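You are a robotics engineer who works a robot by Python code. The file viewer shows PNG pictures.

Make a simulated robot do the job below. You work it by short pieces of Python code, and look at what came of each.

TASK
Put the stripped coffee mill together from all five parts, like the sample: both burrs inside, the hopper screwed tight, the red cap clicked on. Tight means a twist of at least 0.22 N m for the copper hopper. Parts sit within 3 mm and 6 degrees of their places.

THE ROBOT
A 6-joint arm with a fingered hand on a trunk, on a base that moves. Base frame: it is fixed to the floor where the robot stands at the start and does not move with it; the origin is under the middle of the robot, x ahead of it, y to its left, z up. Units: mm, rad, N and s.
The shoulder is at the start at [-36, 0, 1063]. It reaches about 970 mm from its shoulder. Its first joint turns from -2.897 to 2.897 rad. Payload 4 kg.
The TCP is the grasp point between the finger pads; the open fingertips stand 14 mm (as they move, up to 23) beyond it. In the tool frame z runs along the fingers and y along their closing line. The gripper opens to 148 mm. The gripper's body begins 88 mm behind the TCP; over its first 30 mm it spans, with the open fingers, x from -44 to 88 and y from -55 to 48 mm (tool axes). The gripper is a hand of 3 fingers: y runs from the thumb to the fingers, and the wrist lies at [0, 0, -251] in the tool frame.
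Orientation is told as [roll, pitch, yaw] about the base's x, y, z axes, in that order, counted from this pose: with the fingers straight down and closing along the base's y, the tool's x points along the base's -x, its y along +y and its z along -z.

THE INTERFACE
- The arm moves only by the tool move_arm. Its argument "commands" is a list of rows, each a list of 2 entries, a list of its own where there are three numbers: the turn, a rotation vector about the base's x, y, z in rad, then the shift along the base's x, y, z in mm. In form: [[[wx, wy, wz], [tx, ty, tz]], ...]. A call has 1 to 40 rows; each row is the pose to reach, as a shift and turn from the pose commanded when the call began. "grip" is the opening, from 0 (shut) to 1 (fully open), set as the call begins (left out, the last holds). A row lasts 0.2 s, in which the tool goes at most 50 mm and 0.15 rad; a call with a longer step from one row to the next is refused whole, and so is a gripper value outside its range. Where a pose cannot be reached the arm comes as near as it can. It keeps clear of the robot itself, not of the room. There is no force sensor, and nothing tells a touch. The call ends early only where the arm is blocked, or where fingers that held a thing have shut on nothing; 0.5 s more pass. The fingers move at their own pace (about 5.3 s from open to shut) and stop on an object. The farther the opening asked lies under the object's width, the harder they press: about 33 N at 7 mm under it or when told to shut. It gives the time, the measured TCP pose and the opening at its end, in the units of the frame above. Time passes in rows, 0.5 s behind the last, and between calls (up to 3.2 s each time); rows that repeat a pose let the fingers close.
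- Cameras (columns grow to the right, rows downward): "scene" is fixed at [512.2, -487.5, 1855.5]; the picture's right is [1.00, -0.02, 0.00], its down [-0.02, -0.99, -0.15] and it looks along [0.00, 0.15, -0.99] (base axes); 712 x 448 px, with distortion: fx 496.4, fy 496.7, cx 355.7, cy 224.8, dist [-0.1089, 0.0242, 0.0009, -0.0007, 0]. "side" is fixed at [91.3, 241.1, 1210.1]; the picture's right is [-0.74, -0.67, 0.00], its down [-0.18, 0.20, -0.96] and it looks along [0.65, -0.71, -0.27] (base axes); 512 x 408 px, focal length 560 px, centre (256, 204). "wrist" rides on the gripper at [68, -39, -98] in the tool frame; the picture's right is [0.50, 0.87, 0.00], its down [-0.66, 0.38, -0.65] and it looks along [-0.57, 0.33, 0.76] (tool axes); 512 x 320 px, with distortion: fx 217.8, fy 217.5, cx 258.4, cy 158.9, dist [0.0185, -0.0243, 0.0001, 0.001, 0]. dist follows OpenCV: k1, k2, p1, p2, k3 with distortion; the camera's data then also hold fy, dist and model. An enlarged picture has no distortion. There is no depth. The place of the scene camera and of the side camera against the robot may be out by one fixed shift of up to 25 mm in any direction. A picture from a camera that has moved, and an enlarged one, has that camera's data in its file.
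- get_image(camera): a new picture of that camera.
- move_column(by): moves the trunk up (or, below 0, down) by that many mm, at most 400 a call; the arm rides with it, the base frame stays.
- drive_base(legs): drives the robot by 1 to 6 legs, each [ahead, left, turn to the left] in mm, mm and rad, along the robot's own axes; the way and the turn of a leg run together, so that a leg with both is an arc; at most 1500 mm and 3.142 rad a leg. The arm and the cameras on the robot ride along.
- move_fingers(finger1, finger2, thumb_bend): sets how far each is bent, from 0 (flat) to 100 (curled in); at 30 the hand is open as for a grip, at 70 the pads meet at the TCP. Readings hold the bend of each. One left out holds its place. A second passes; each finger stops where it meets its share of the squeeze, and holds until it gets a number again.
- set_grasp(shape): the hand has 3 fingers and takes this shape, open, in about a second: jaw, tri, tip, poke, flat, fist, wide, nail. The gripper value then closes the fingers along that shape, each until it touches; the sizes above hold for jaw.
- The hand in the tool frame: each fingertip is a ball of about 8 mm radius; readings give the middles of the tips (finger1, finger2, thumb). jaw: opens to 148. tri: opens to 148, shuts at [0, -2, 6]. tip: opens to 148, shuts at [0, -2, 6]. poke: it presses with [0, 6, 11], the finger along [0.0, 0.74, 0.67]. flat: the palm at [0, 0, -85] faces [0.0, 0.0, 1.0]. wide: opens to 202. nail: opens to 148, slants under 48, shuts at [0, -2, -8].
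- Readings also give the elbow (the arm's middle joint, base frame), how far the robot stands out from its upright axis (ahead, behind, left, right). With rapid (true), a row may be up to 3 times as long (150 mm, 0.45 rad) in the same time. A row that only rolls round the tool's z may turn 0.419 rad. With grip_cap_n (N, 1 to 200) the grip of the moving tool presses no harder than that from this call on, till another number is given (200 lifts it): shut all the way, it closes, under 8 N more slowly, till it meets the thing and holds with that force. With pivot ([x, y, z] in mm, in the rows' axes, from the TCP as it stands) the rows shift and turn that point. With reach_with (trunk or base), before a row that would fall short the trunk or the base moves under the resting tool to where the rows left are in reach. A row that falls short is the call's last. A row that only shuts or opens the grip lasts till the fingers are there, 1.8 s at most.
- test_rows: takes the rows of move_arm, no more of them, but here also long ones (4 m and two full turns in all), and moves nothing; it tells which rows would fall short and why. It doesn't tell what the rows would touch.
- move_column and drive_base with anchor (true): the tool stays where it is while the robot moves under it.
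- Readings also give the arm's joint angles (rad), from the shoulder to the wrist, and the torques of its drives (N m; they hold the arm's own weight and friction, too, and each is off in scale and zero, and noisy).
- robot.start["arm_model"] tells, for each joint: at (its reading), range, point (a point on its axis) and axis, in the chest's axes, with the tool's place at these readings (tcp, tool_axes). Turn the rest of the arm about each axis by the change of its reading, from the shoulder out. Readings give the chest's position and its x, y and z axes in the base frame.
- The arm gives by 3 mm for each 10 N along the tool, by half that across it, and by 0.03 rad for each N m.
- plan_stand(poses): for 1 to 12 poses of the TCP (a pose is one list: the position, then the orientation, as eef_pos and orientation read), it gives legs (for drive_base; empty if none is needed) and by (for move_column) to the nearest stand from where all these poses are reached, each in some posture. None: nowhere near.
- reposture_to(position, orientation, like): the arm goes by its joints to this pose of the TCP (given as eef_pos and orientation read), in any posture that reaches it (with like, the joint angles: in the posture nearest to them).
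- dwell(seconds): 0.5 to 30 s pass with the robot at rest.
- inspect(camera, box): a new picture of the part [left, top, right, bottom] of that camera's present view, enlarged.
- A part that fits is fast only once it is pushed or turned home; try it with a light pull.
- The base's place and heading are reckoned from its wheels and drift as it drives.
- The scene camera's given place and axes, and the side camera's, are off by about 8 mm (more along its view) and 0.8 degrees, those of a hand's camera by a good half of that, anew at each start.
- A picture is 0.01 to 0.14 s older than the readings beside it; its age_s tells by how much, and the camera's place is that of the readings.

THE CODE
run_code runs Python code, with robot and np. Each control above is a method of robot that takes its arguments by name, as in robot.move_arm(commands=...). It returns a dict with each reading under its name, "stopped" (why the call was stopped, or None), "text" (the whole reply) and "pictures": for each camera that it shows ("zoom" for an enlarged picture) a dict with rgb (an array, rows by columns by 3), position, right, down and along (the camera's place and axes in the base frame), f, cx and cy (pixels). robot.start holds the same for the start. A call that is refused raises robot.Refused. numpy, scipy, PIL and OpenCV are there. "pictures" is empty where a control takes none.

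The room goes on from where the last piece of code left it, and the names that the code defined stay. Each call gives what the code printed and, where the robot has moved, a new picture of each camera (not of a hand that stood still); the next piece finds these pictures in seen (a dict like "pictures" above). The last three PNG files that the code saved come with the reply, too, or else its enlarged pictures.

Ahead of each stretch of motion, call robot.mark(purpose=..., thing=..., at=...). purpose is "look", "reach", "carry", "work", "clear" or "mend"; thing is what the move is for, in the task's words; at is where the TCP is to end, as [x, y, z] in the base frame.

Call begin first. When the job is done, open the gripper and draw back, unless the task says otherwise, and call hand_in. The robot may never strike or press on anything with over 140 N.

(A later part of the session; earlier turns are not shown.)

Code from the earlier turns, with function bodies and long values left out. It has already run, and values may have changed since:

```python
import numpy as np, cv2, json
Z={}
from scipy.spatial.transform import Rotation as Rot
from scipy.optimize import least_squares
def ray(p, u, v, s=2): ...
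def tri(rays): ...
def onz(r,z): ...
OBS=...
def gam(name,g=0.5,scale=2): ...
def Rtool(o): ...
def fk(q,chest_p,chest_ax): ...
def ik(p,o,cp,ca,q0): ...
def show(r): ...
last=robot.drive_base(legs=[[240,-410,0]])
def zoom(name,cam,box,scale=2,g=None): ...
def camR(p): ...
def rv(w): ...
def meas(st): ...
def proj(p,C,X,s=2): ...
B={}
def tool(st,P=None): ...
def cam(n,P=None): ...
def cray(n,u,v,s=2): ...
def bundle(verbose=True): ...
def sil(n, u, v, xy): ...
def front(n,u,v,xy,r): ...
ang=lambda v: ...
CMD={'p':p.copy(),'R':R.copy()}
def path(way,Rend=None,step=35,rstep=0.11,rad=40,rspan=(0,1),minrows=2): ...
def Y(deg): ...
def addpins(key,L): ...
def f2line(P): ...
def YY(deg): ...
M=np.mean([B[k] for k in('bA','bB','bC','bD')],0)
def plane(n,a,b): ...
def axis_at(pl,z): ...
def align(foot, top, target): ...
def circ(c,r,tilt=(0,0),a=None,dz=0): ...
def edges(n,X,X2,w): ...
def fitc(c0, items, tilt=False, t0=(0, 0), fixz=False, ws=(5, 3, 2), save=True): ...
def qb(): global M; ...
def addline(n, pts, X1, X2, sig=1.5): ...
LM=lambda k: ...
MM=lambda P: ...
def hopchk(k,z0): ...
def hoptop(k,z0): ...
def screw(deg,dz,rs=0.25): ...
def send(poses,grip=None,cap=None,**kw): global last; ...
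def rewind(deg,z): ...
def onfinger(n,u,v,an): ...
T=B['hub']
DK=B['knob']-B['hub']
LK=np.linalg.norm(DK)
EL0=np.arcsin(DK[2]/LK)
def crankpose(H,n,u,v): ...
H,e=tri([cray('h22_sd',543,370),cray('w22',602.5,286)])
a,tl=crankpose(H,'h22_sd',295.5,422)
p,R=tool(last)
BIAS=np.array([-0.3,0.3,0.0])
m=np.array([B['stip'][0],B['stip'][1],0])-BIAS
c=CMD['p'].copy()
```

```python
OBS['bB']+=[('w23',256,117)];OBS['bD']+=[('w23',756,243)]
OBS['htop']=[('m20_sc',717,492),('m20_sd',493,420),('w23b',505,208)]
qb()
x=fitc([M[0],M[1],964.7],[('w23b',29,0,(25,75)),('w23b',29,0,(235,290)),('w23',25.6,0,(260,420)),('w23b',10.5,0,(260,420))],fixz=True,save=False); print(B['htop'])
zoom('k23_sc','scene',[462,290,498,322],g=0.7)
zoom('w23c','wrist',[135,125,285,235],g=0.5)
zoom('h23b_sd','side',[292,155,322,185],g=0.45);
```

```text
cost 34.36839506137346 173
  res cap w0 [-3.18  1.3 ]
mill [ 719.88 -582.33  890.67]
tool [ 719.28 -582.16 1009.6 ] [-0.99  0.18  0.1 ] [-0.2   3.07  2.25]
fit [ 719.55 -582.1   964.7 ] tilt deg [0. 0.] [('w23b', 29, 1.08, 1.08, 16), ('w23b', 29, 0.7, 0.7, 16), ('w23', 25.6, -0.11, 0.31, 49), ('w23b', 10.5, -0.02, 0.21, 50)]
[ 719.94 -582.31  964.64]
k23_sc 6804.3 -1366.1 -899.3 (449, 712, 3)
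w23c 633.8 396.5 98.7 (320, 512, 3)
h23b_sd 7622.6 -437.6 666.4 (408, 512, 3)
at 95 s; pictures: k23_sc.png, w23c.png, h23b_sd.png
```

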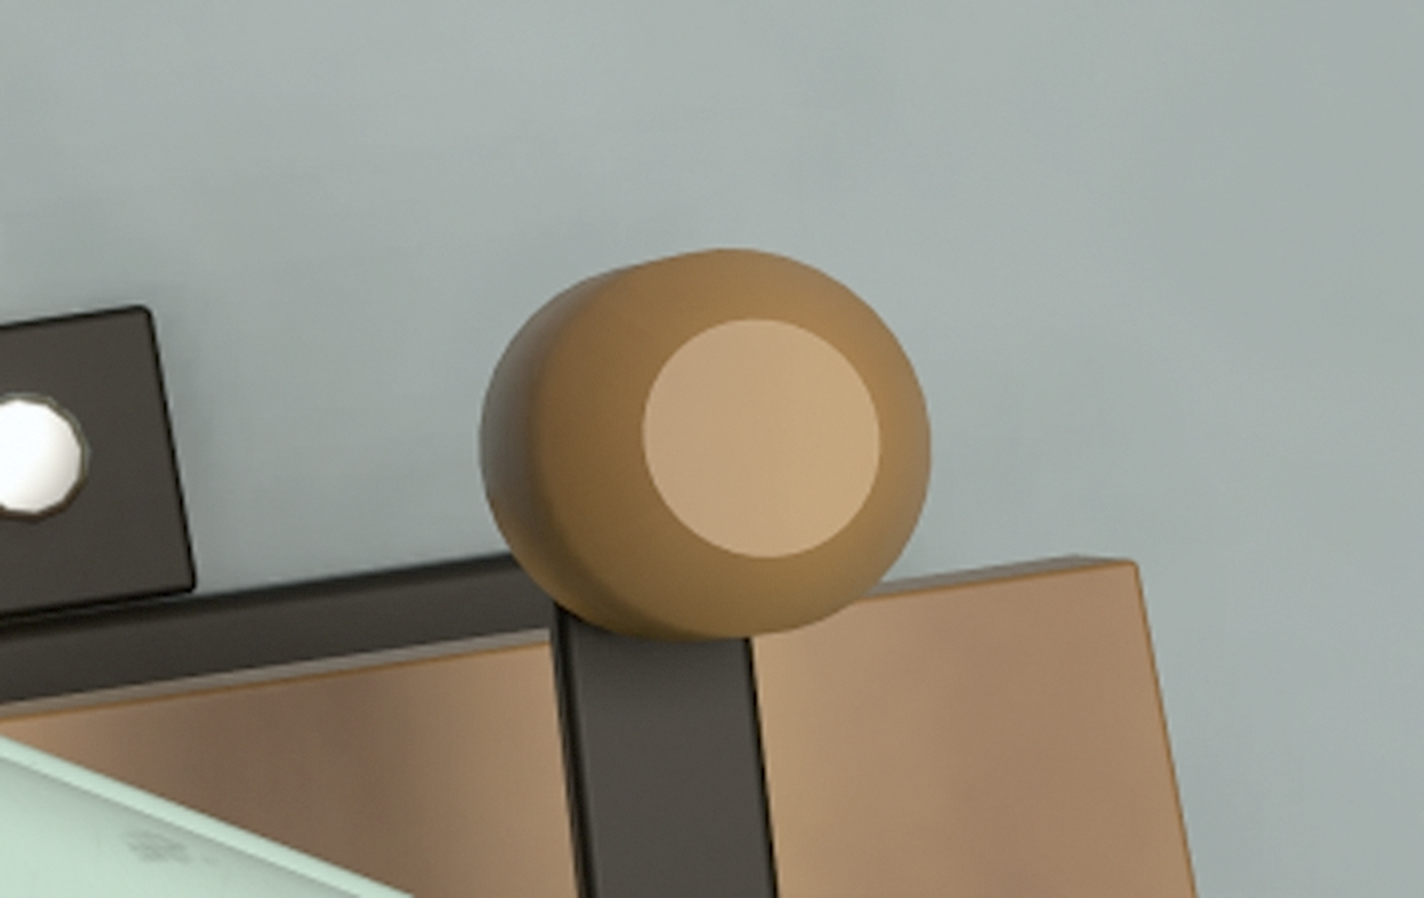

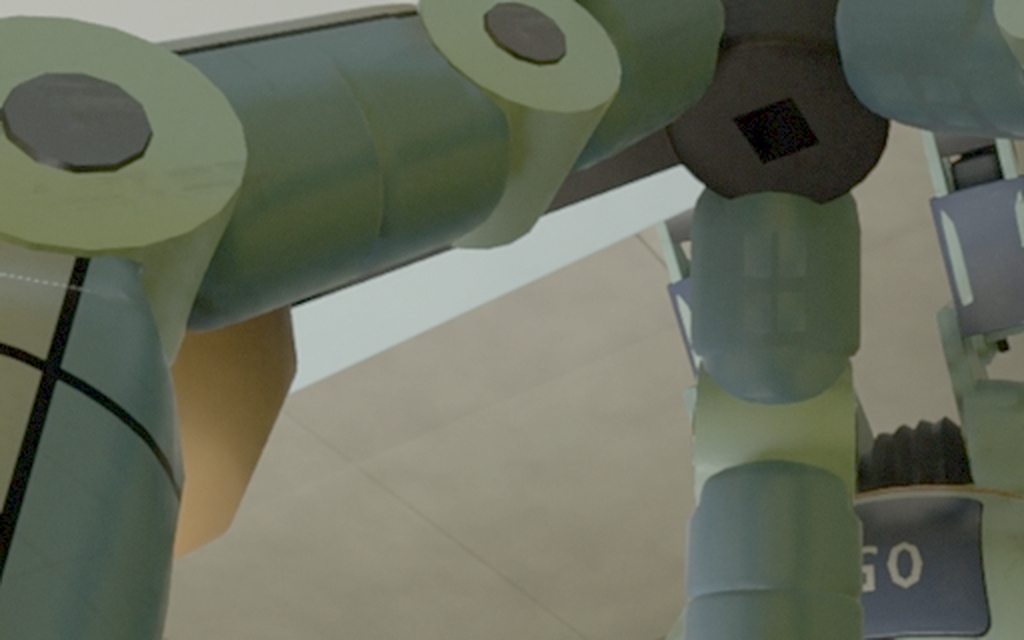

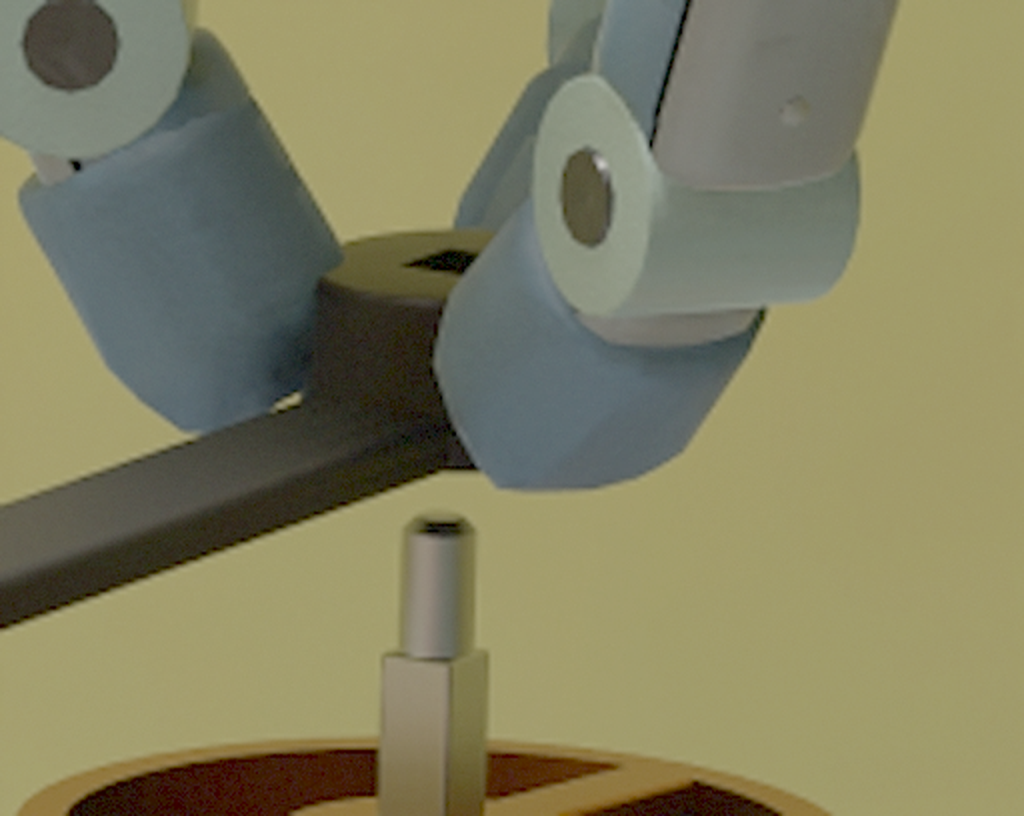

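```python
K,e=tri([cray('k23_sc',762,438),cray('h23_sd',224,231)]);print(K,e)
h=3.12; Lx=np.hypot(*DK[:2])
pts=[('k23_sc',762,438,[Lx,0,DK[2]],1,1),('h23_sd',224,231,[Lx,0,DK[2]],1,1),
('w23b',445,464,[h,-h,0],1,1),('w23b',515,438,[-h,-h,0],1,1),('w23b',551,494,[-h,h,0],1,1),('w23b',483,520,[h,h,0],1,1),
('h23b_sd',404,265,[h,-h,0],.5,1),('h23b_sd',446,249,[-h,-h,0],.3,1),
('h23_sd',224.5,284,[Lx,0,20.5],2,0),('h23_sd',226,447,[Lx,0,1],2,0),('w23b',502,340,[0,0,-12],.3,0)]
def f(x):
    R=Rot.from_euler('xyz',x[3:]).as_matrix()
    return np.concatenate([(proj(Z[n],cam(n),x[:3]+R@X)-[u,v])*[a,b] for n,u,v,X,a,b in pts])
o=least_squares(f,[720,-582,1005,0,0,1.66]);print(o.x[:3],np.degrees(o.x[3:]),o.fun)
RC=Rot.from_euler('xyz',o.x[3:]).as_matrix();HC=o.x[:3];print('bottom',HC+RC@[0,0,-12],'stip',B['stip'],sil('h23b_sd',440,520,B['stip']),sil('h23b_sd',318,290,HC))
q=[onz(cray('w23b',*uv),977.3) for uv in((461,271),(513,245),(538,283))];print('square',ang(q[0]-q[1]),ang(q[2]-q[1]),(q[0]+q[2])/2)
p,R=tool(last);print(R.T@(HC-p))
```

```text
[ 714.16 -504.44 1027.67] [0.14 0.14]
[ 718.06 -581.46 1005.32] [ 0.74  2.53 93.2 ] [-2.07 -0.76 -1.28 -2.53  0.8  -0.34  1.26 -0.82  0.48  0.32 -0.57 -0.89 -1.35  0.58  2.12 -0.69 -1.99 -0.    0.48 -0.    1.64  0.  ]
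bottom [ 717.94 -582.    993.33] stip [ 720.05 -582.17  986.82] [  0.02 986.83] [   9.98 1003.14]
square 95.85481512847446 -173.2877983602638 [ 719.89 -581.87  977.3 ]
[-1.28  0.55  4.28]
at 95 s; pictures: none, as the robot has not moved
```

```python
Q=rv([0,0,np.radians(95.4)])@RC.T; mid=HC+RC@[0,0,-4]+[0.28,-0.22,0]
def place(zt): return CMD['p']+(np.array([720.02,-582.2,zt-4])+Q@(p-mid)-p)
a,b=place(1000.5),place(986.0)
send(path([a,b],Q@CMD['R'],step=4,rad=2,rspan=(0,.3)))
zoom('w24','wrist',[215,110,295,175],g=0.5); zoom('h24_sd','side',[270,150,330,205],g=0.6); zoom('k24_sc','scene',[460,288,496,320],g=0.7);
```

```text
t 96.8 stop None cmd [ 721.93 -583.02  990.17] eef-cmd [-0.53 -0.38  0.03] meas-cmd [-0.43 -0.27 -0.33] rot mrad [-1.73  3.67 -3.54]
   w 17.1 bend [66.0, 66.0, 65.0] tips [[13.8, 7.5, 4.8], [-13.7, 7.7, 5.4], [-0.5, -15.1, 4.9]] 
   q [0.353, 0.377, 0.0, 1.499, 0.113, 1.114, 2.068] tau [0.82, -18.92, 0.41, -7.02, 0.04, -0.05, 0.16]
w24 1070.6 272.8 240.5 (320, 512, 3)
h24_sd 4157.8 -70.4 400.6 (408, 512, 3)
k24_sc 6804.3 -1338.4 -871.7 (449, 712, 3)
at 97 s; pictures: scene, wrist, side, w24.png, h24_sd.png, k24_sc.png
```

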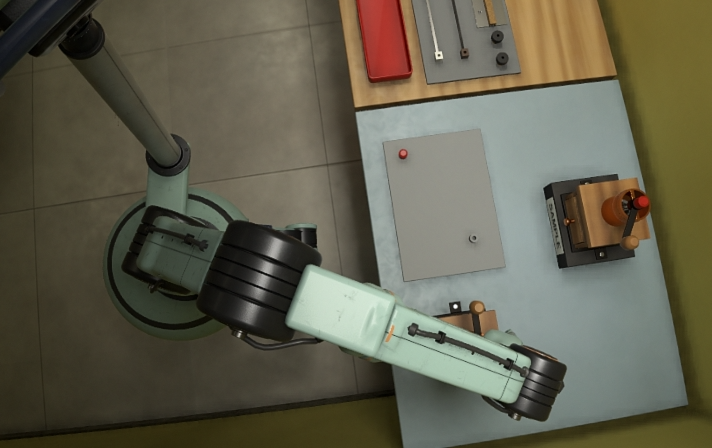

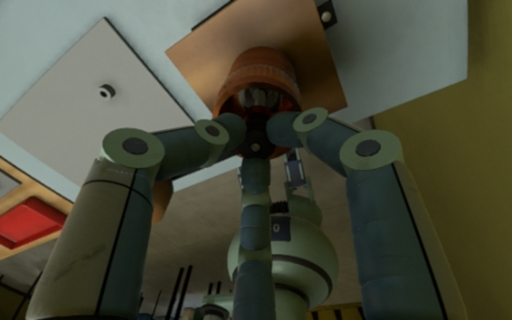

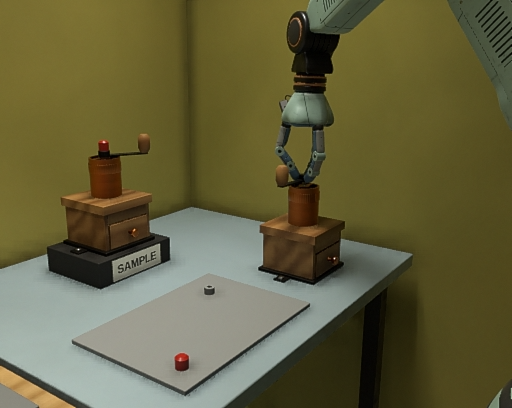

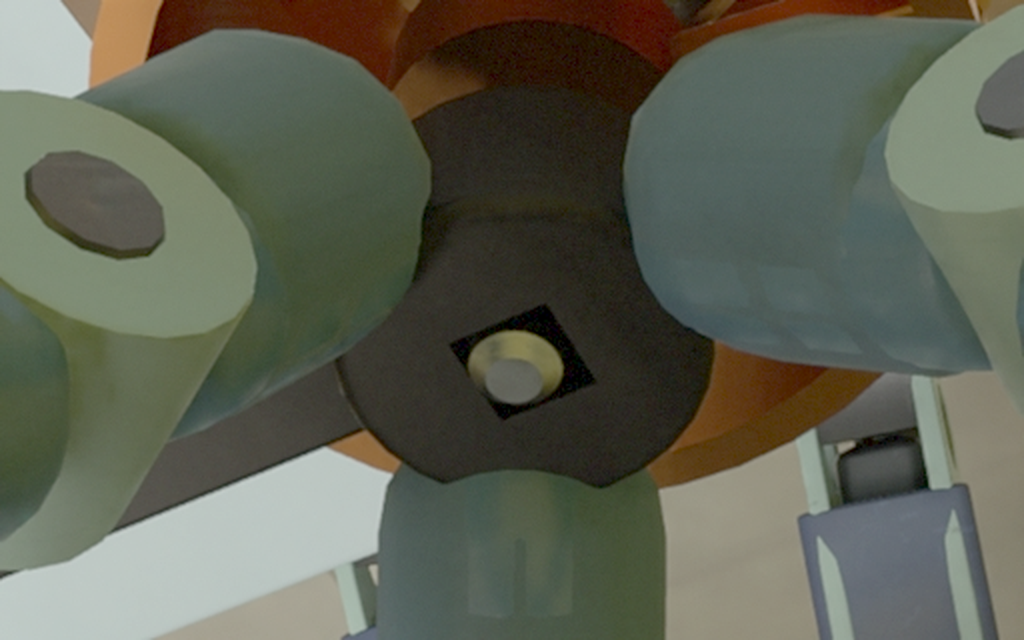

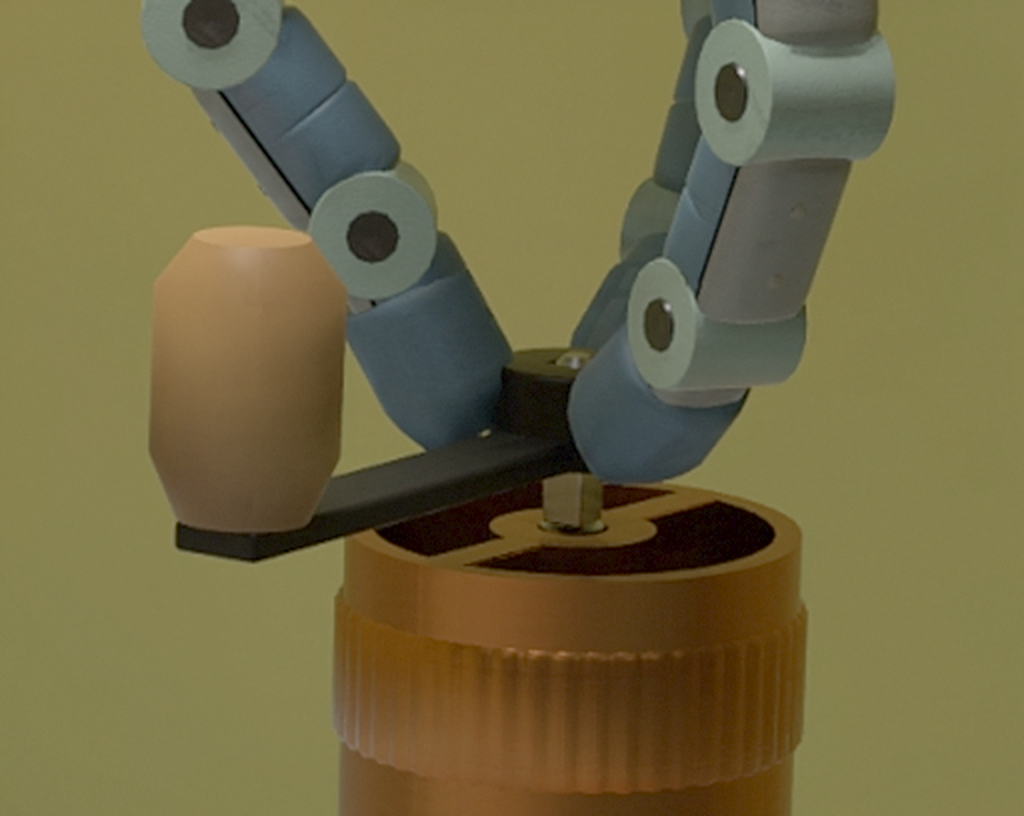

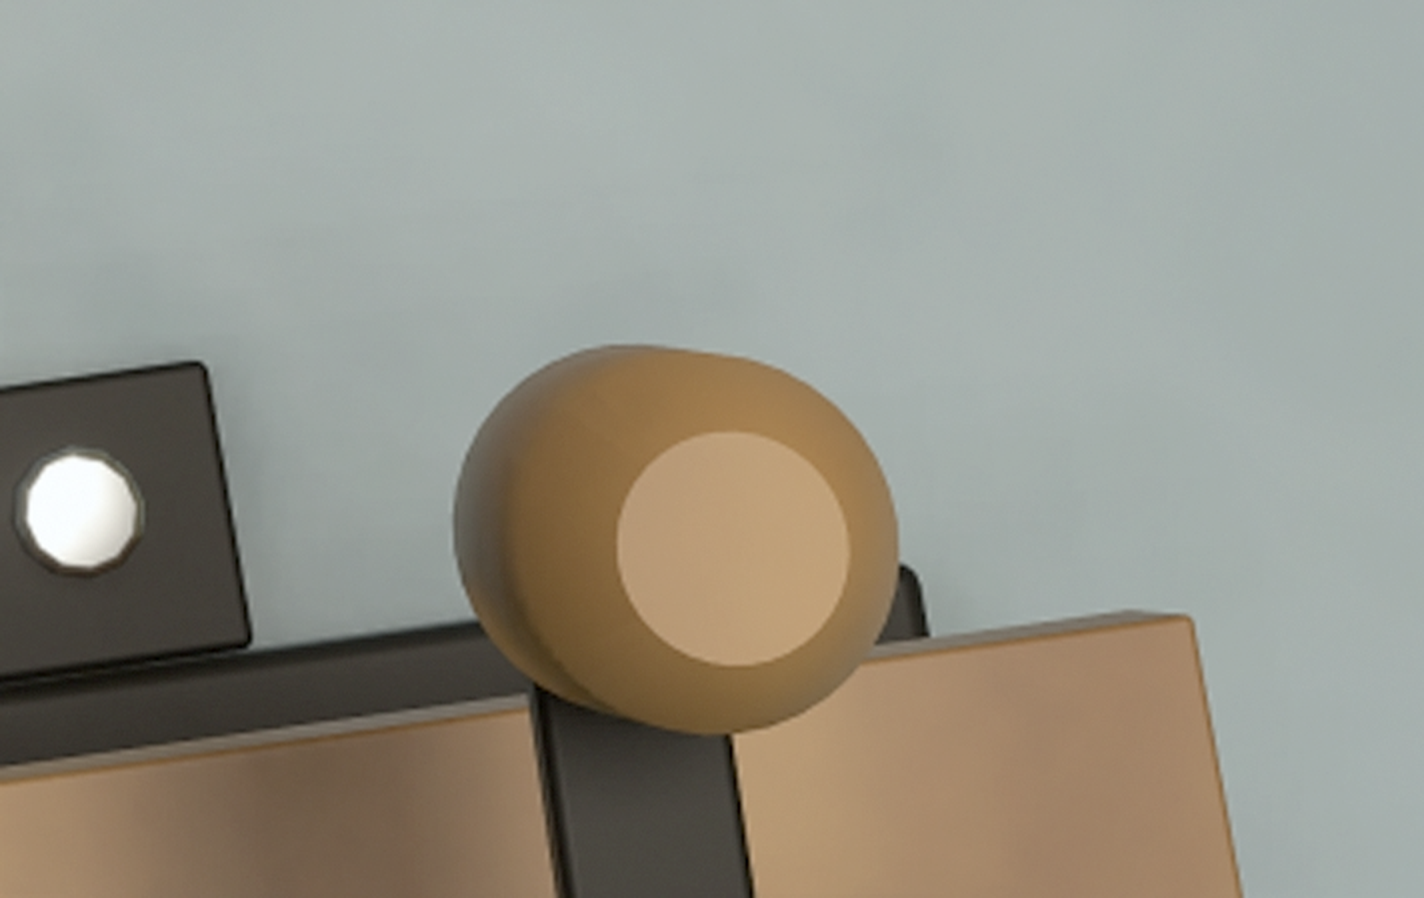

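```python
c=CMD['p'].copy()
send(path([c+[0.05,0.35,-1.5],c+[0.05,0.35,-8.0]],step=2.5,rad=1))
zoom('w25','wrist',[215,110,295,175],g=0.5); zoom('h25_sd','side',[270,150,330,205],g=0.6);
```

```text
t 98.1 stop None cmd [ 721.98 -582.67  982.17] eef-cmd [ 0.12 -0.33 -0.47] meas-cmd [-0.1   0.11 -0.18] rot mrad [-2.77  1.96 -3.73]
   w 16.8 bend [66.0, 66.0, 65.0] tips [[13.8, 7.5, 4.8], [-13.7, 7.7, 5.4], [-0.5, -15.1, 4.9]] 
   q [0.349, 0.386, 0.0, 1.511, 0.113, 1.094, 2.068] tau [0.92, -18.36, -0.02, -6.68, 0.06, 0.03, 0.15]
w25 1070.6 272.8 240.5 (320, 512, 3)
h25_sd 4157.8 -70.4 400.6 (408, 512, 3)
at 98 s; pictures: scene, wrist, side, w25.png, h25_sd.png
```

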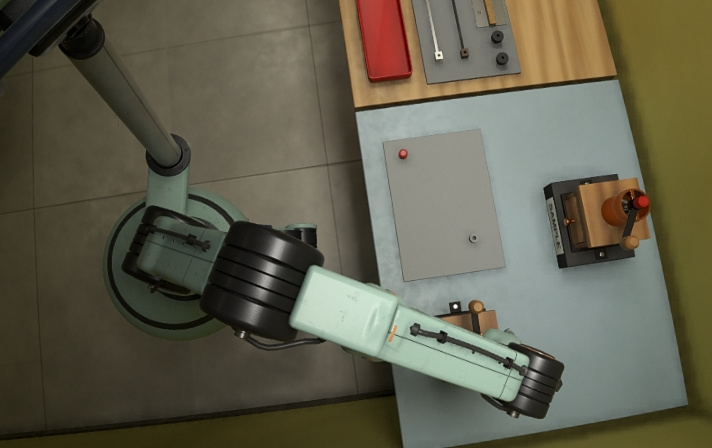

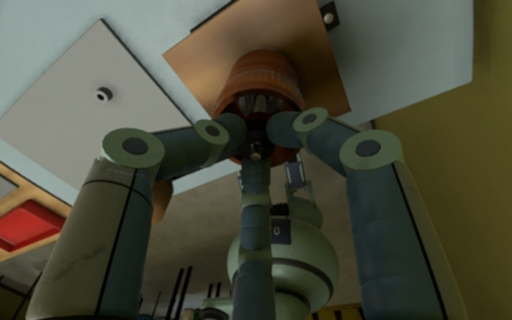

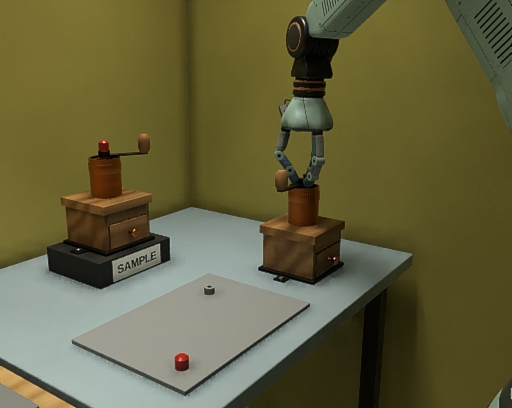

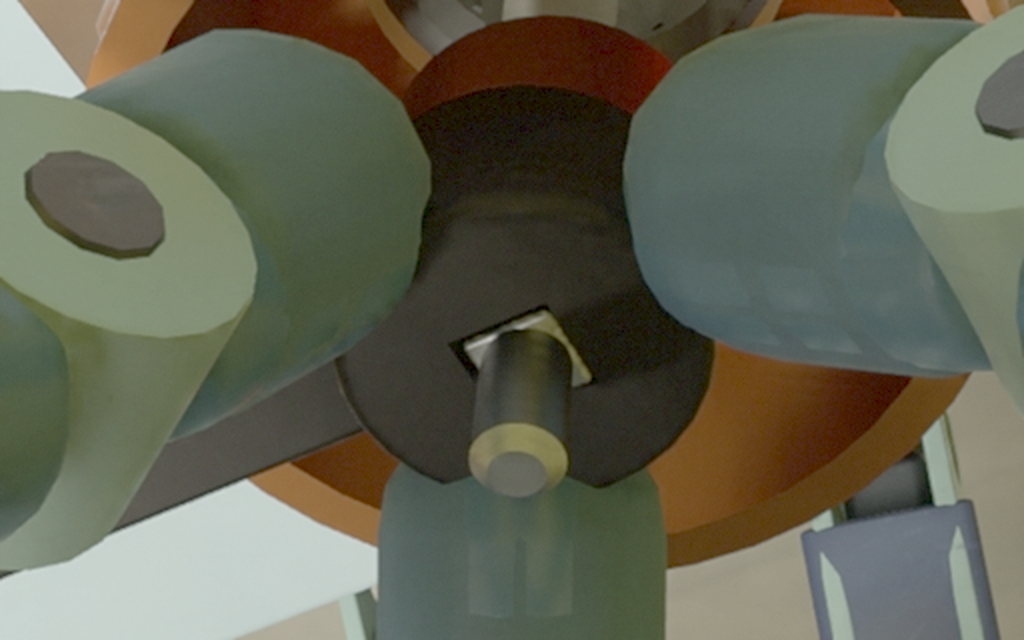

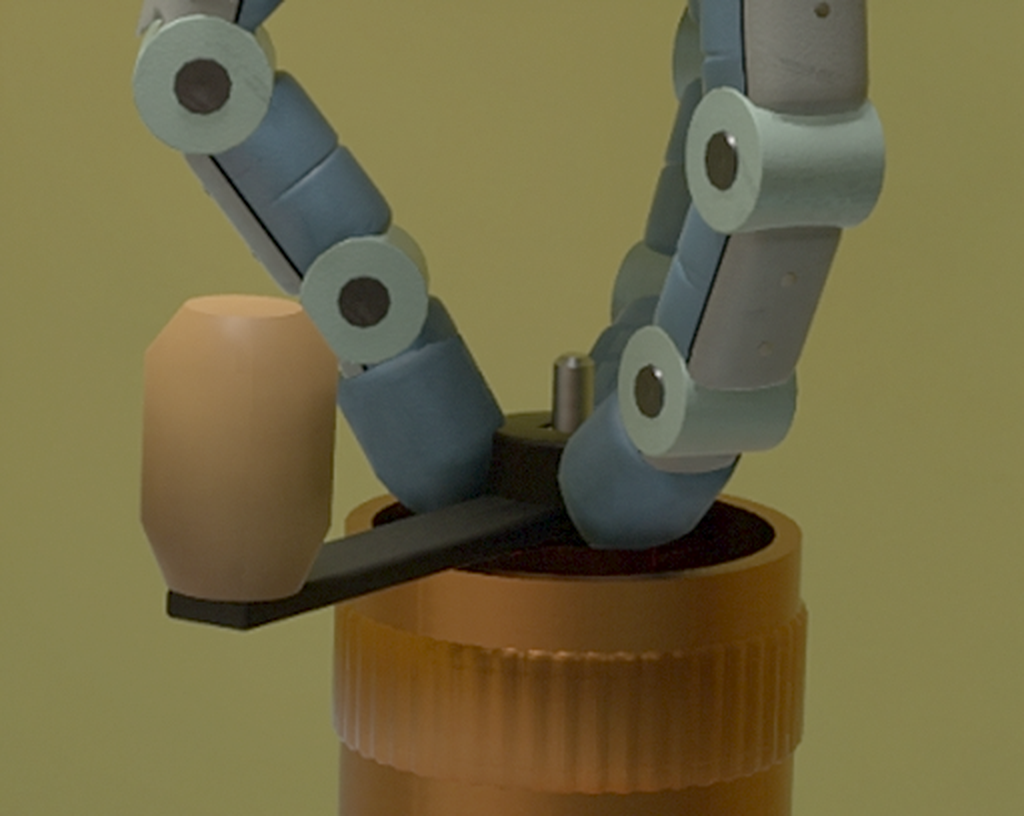

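```python
c=CMD['p'].copy()
robot.mark(purpose='clear',thing='crank',at=[c[0],c[1],1040])
send([(c,CMD['R'])],grip=29/148)
T=B['cap']; print(T); BIAS=np.array([0,0.8,0.5]); t=np.array([T[0],T[1],0])-BIAS
robot.mark(purpose='reach',thing='red cap',at=[T[0],T[1],824])
send(path([[c[0],c[1],1075],t+[0,0,1010],t+[0,0,848]],YY(157),rad=[50,120],rspan=(.15,.85),step=36),grip=34/148)
zoom('w26','wrist',[190,80,330,190],g=0.7); zoom('h26_sd','side',[140,300,225,385],g=0.8); zoom('m26_sd','side',[270,155,330,210],g=0.6);
```

```text
t 99.1 stop None cmd [ 721.98 -582.67  982.17] eef-cmd [-0.08 -0.33 -0.27] meas-cmd [-0.26  0.09  0.04] rot mrad [-0.87  3.3  -3.68]
   w 28.9 bend [62.0, 62.0, 62.0] tips [[18.9, 11.3, 6.2], [-19.5, 11.1, 5.8], [-0.4, -22.4, 5.8]] 
   q [0.351, 0.386, 0.0, 1.511, 0.115, 1.094, 2.068] tau [0.82, -18.42, 0.39, -7.04, 0.01, 0.09, 0.16]
[ 605.51 -180.7   823.72]
t 104.5 stop None cmd [ 605.51 -181.5   847.5 ] eef-cmd [-2.11  1.6   0.4 ] meas-cmd [-1.22  0.58 -0.65] rot mrad [2.32 5.93 1.01]
   w 34.0 bend [61.0, 61.0, 61.0] tips [[22.5, 12.1, 5.8], [-21.1, 12.6, 6.3], [0.0, -25.1, 5.6]] 
   q [-0.538, 0.422, 0.0, 1.946, -0.141, 0.632, 2.608] tau [-1.31, -17.06, 0.07, -5.02, -0.02, -0.01, 0.16]
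w26 633.8 251.4 229.3 (320, 512, 3)
h26_sd 2690.3 608.8 -460.8 (408, 512, 3)
m26_sd 4157.8 -70.4 363.5 (408, 512, 3)
at 105 s; pictures: scene, wrist, side, w26.png, h26_sd.png, m26_sd.png
```

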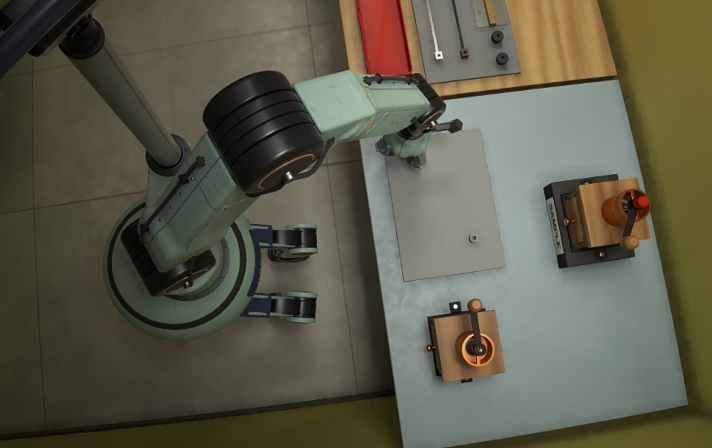

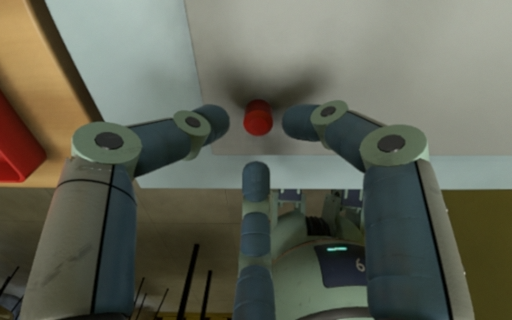

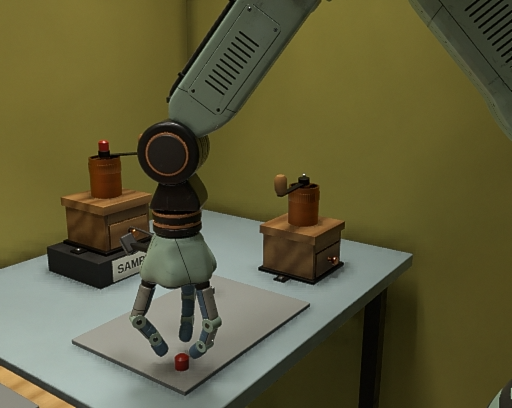

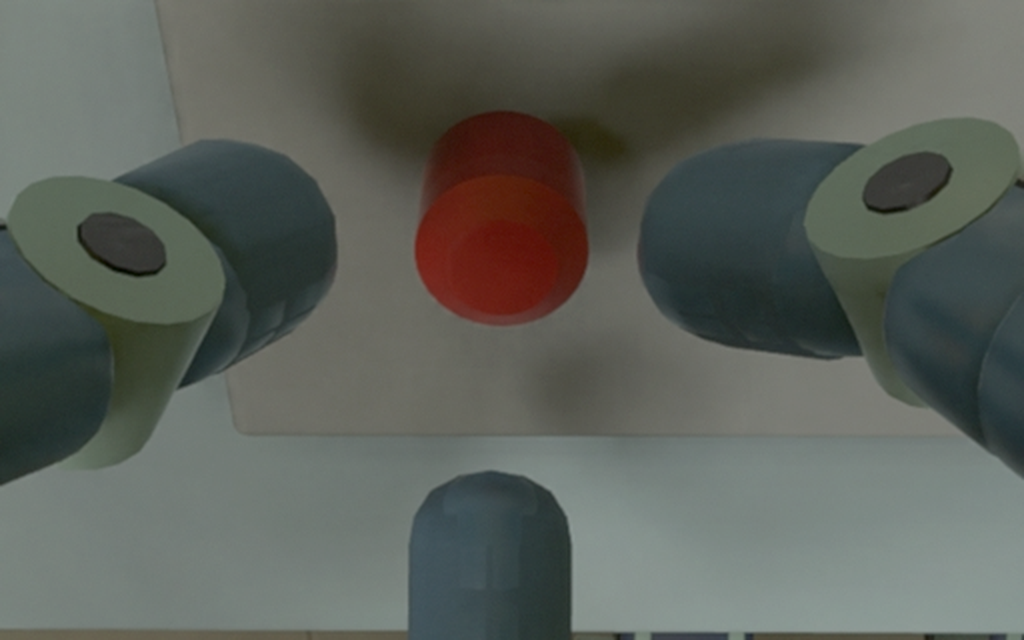

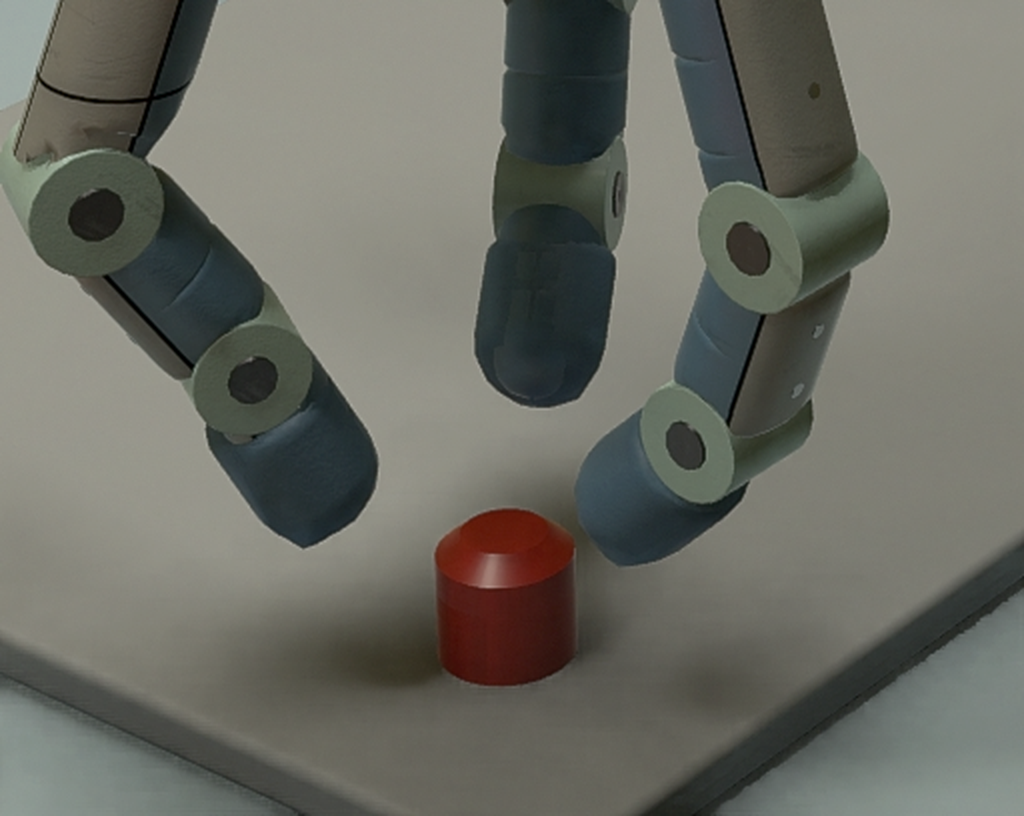

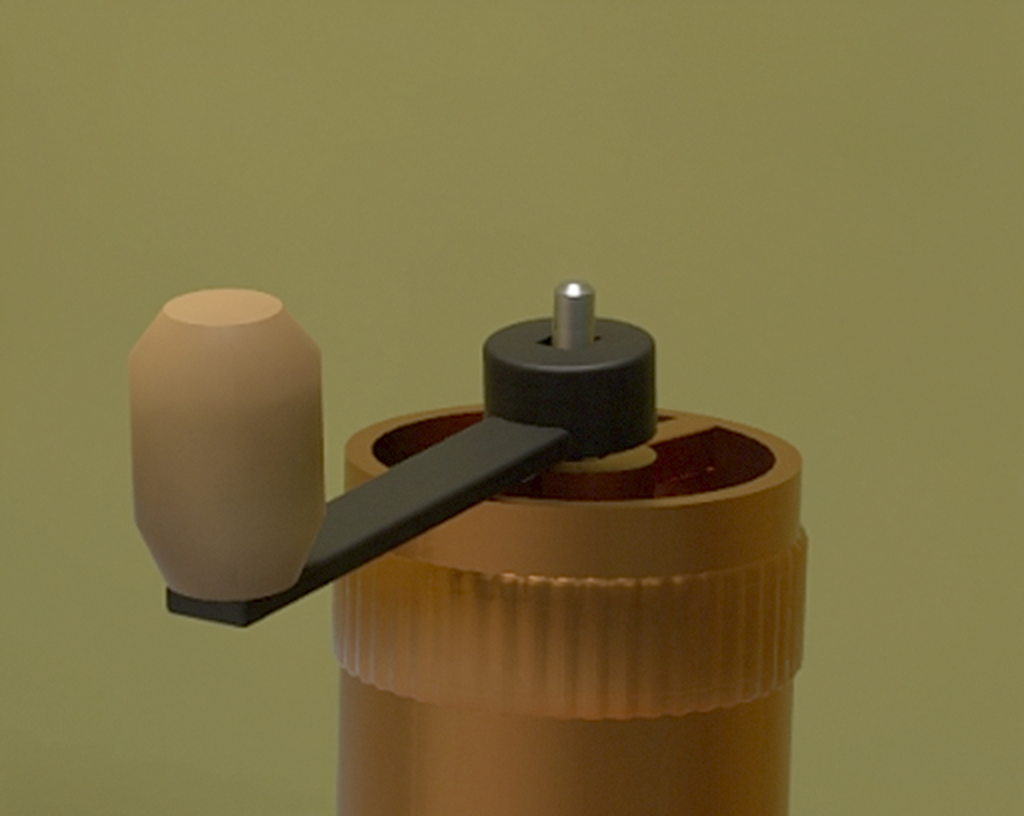

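```python
OBS['cap']+=[('w26',502,268),('h26_sd',505,531)]
addpins('pin26t',[('h26_sd',96,214,270,-1,0),('h26_sd',252,380,270,-1,1),('w26',121,243,270,1,1)])
addpins('pin26',[('h26_sd',748,248,150,1,0),('h26_sd',685,446,150,1,1),('w26',907,182,30,-1,1)])
qb();print(B['cap'],B['stip'])
zoom('m26_sc','scene',[448,295,505,370],g=0.7)
zoom('m26b_sc','scene',[462,335,496,365],g=0.5)
print(sil('m26_sd',569,341,B['stip']),sil('m26_sd',575,283,B['stip']))
```

```text
cost 37.34010824249818 181
  res cap w0 [-3.19  1.36]
mill [ 719.99 -582.28  890.73]
tool [ 604.74 -179.94  846.91] [-0.77  1.56 -0.59] [2.23 5.98 0.78]
[ 605.43 -180.97  823.77] [ 720.13 -582.1   986.84]
m26_sc 2884.1 -356.1 -409.8 (449, 712, 3)
m26b_sc 7129.2 -1440.8 -1596.9 (449, 712, 3)
[  0.72 979.4 ] [  0.19 986.93]
at 105 s; pictures: m26_sc.png, m26b_sc.png
```

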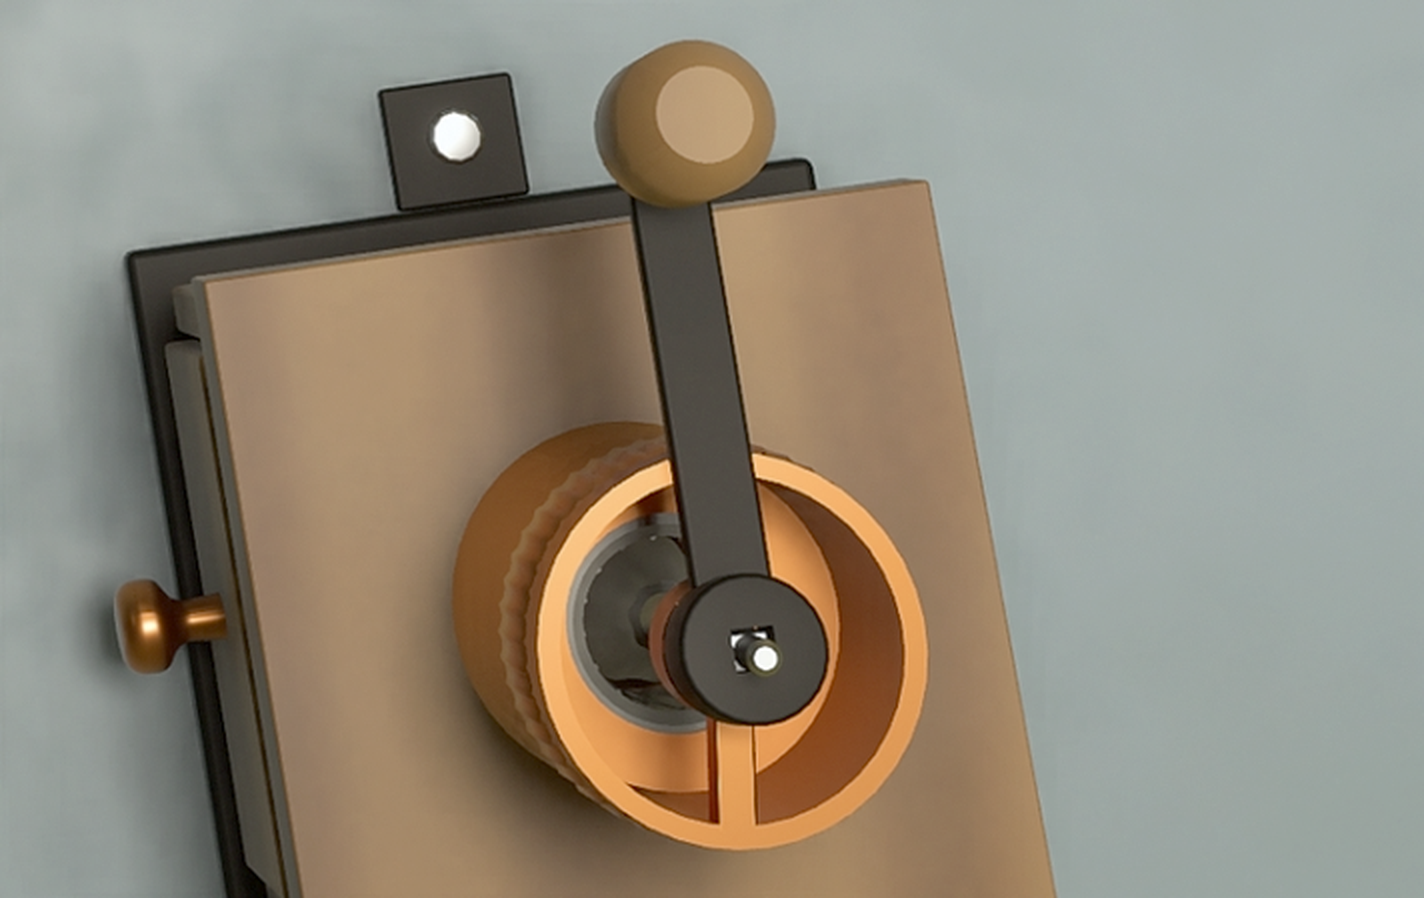

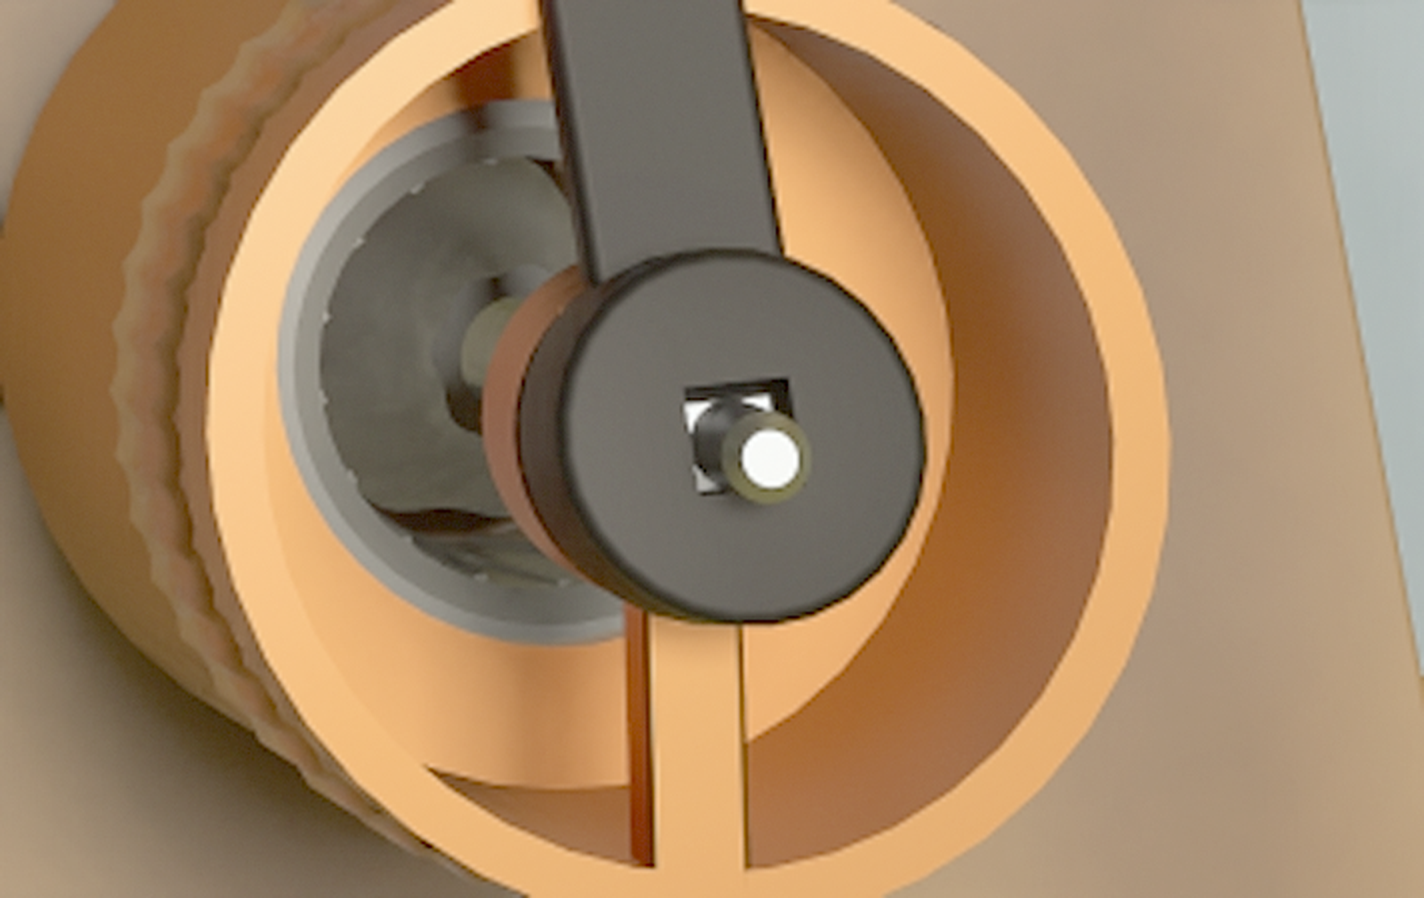

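```python
H,e=tri([cray('m26b_sc',743,434),cray('m26_sd',569,341)]);K,e2=tri([cray('m26_sc',704,114),cray('m26_sd',224,307)])
print(H,e,K,e2,ang(K-H),np.degrees(np.arcsin((K-H)[2]/np.linalg.norm(K-H))-EL0))
PIN,e=tri([cray('m26b_sc',770,459),cray('m26_sd',575,283)]);print('pin',PIN,e)
p,R=tool(last);T=B['cap']; RB=np.array([1,3,0])/1000
send(path([CMD['p']+[T[0],T[1],823.8]-p+[0,0.4,0]],YY(157),step=10),grip=27/148)
send([(CMD['p'],CMD['R'])],grip=0,cap=20)
zoom('w27','wrist',[205,95,310,180],g=0.7); zoom('h27_sd','side',[150,320,215,385],g=0.8);
```

```text
[ 719.9  -580.59  979.71] [0.02 0.02] [ 711.83 -502.68  997.62] [0.05 0.05] 95.91931586774497 -5.994396998236048
pin [ 719.77 -581.28  987.12] [0.02 0.02]
t 105.7 stop None cmd [ 606.2  -182.13  824.39] eef-cmd [-1.7   1.33  0.81] meas-cmd [-0.79  1.29  0.26] rot mrad [3.52 1.09 1.48]
   w 26.1 bend [63.0, 63.0, 63.0] tips [[17.9, 10.4, 6.1], [-18.7, 11.2, 6.1], [-0.2, -21.0, 5.8]] 
   q [-0.534, 0.464, 0.0, 1.957, -0.161, 0.572, 2.625] tau [-1.03, -17.18, 0.26, -4.8, -0.01, -0.06, 0.15]
t 107.0 stop None cmd [ 606.2  -182.13  824.39] eef-cmd [-1.6   1.23  0.91] meas-cmd [-0.68  1.21  0.4 ] rot mrad [3.68 0.92 0.84]
   w 15.8 bend [67.0, 67.0, 65.0] tips [[11.0, 6.6, 4.9], [-11.7, 6.9, 5.0], [-0.6, -13.7, 5.3]] 
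   q [-0.534, 0.464, 0.0, 1.957, -0.161, 0.572, 2.625] tau [-1.43, -17.7, 0.18, -4.88, -0.02, 0.02, 0.17]
w27 819.4 259.5 240.4 (320, 512, 3)
h27_sd 3518.1 717.4 -728.1 (408, 512, 3)
at 107 s; pictures: scene, wrist, side, w27.png, h27_sd.png
```

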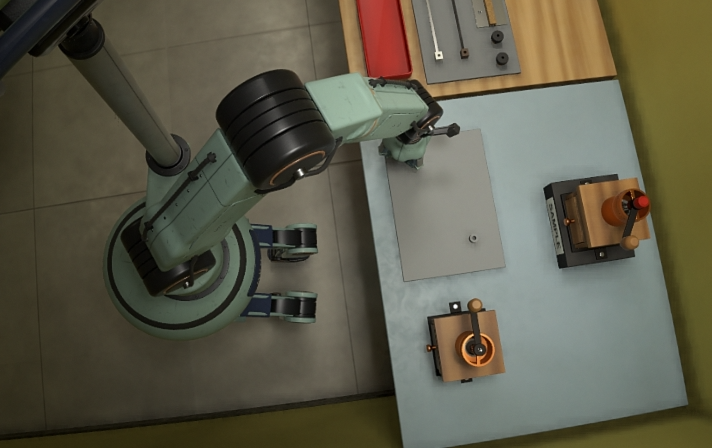

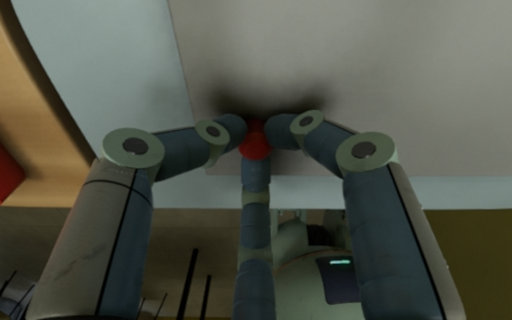

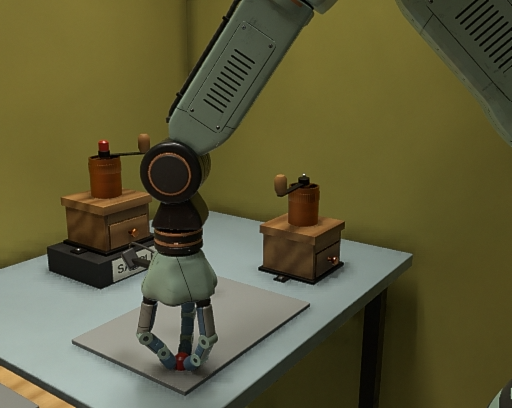

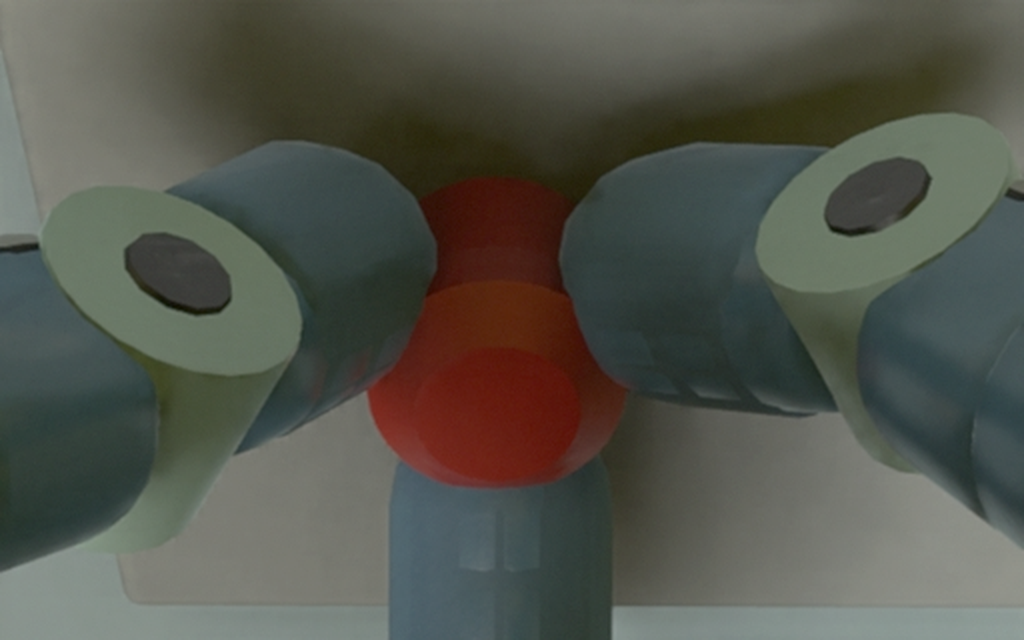

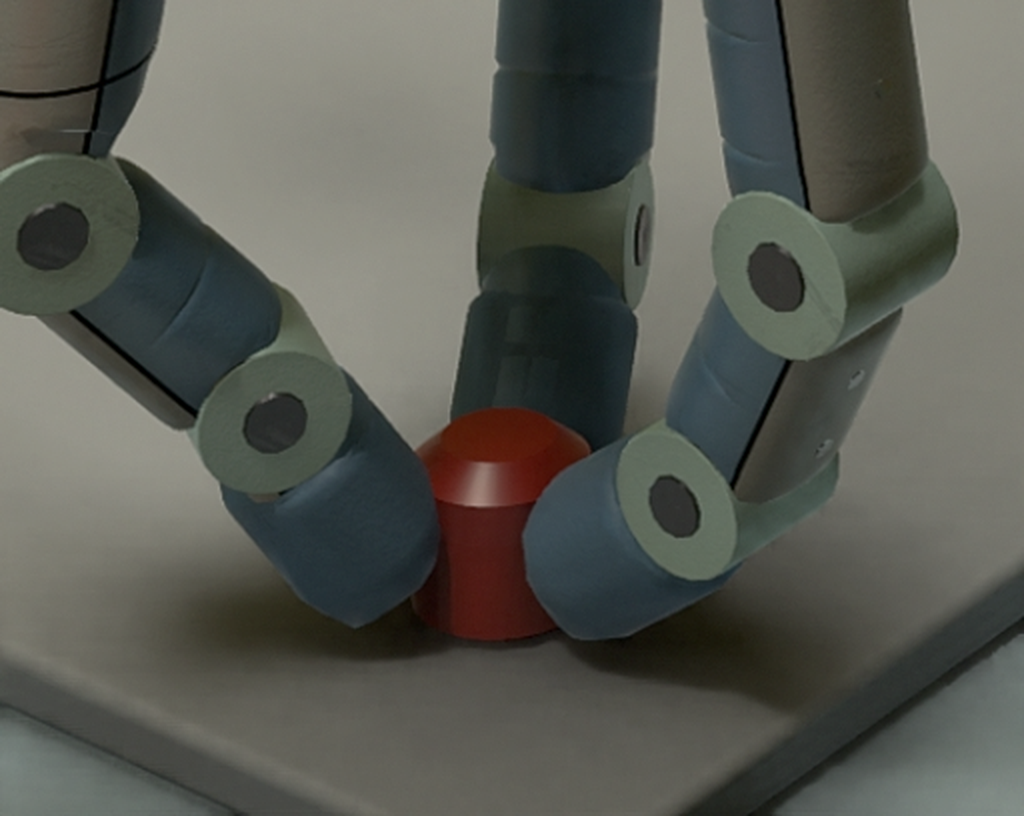

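```python
robot.mark(purpose='carry',thing='red cap',at=[PIN[0],PIN[1],996])
BIAS=np.array([-0.6,0.2,0.0]); m=np.array([PIN[0],PIN[1],0])-BIAS; c=CMD['p'].copy()
send(path([[c[0],c[1],1045],m+[0,0,1050],m+[0,0,1010]],rad=[150,35],step=34))
zoom('w28','wrist',[110,0,400,220],g=0.7);zoom('w28b','wrist',[205,85,310,175],g=0.55); zoom('h28_sd','side',[284,150,326,192],g=0.65);
```

```text
t 112.5 stop None cmd [ 720.37 -581.48 1010.  ] eef-cmd [-0.77  1.28  0.1 ] meas-cmd [-0.97  1.08 -0.77] rot mrad [0.65 2.09 1.7 ]
   w 15.7 bend [67.0, 67.0, 65.0] tips [[11.0, 6.6, 4.9], [-11.7, 6.9, 5.0], [0.0, -15.2, 4.6]] 
   q [0.332, 0.346, 0.0, 1.491, 0.063, 1.141, 1.609] tau [0.67, -18.41, 0.41, -7.09, 0.02, -0.02, 0.15]
w28 314.7 261.7 231.6 (320, 512, 3)
w28b 774.2 259.3 262.5 (320, 512, 3)
h28_sd 5444.7 -220.0 524.6 (408, 512, 3)
at 113 s; pictures: scene, wrist, side, w28.png, w28b.png, h28_sd.png
```

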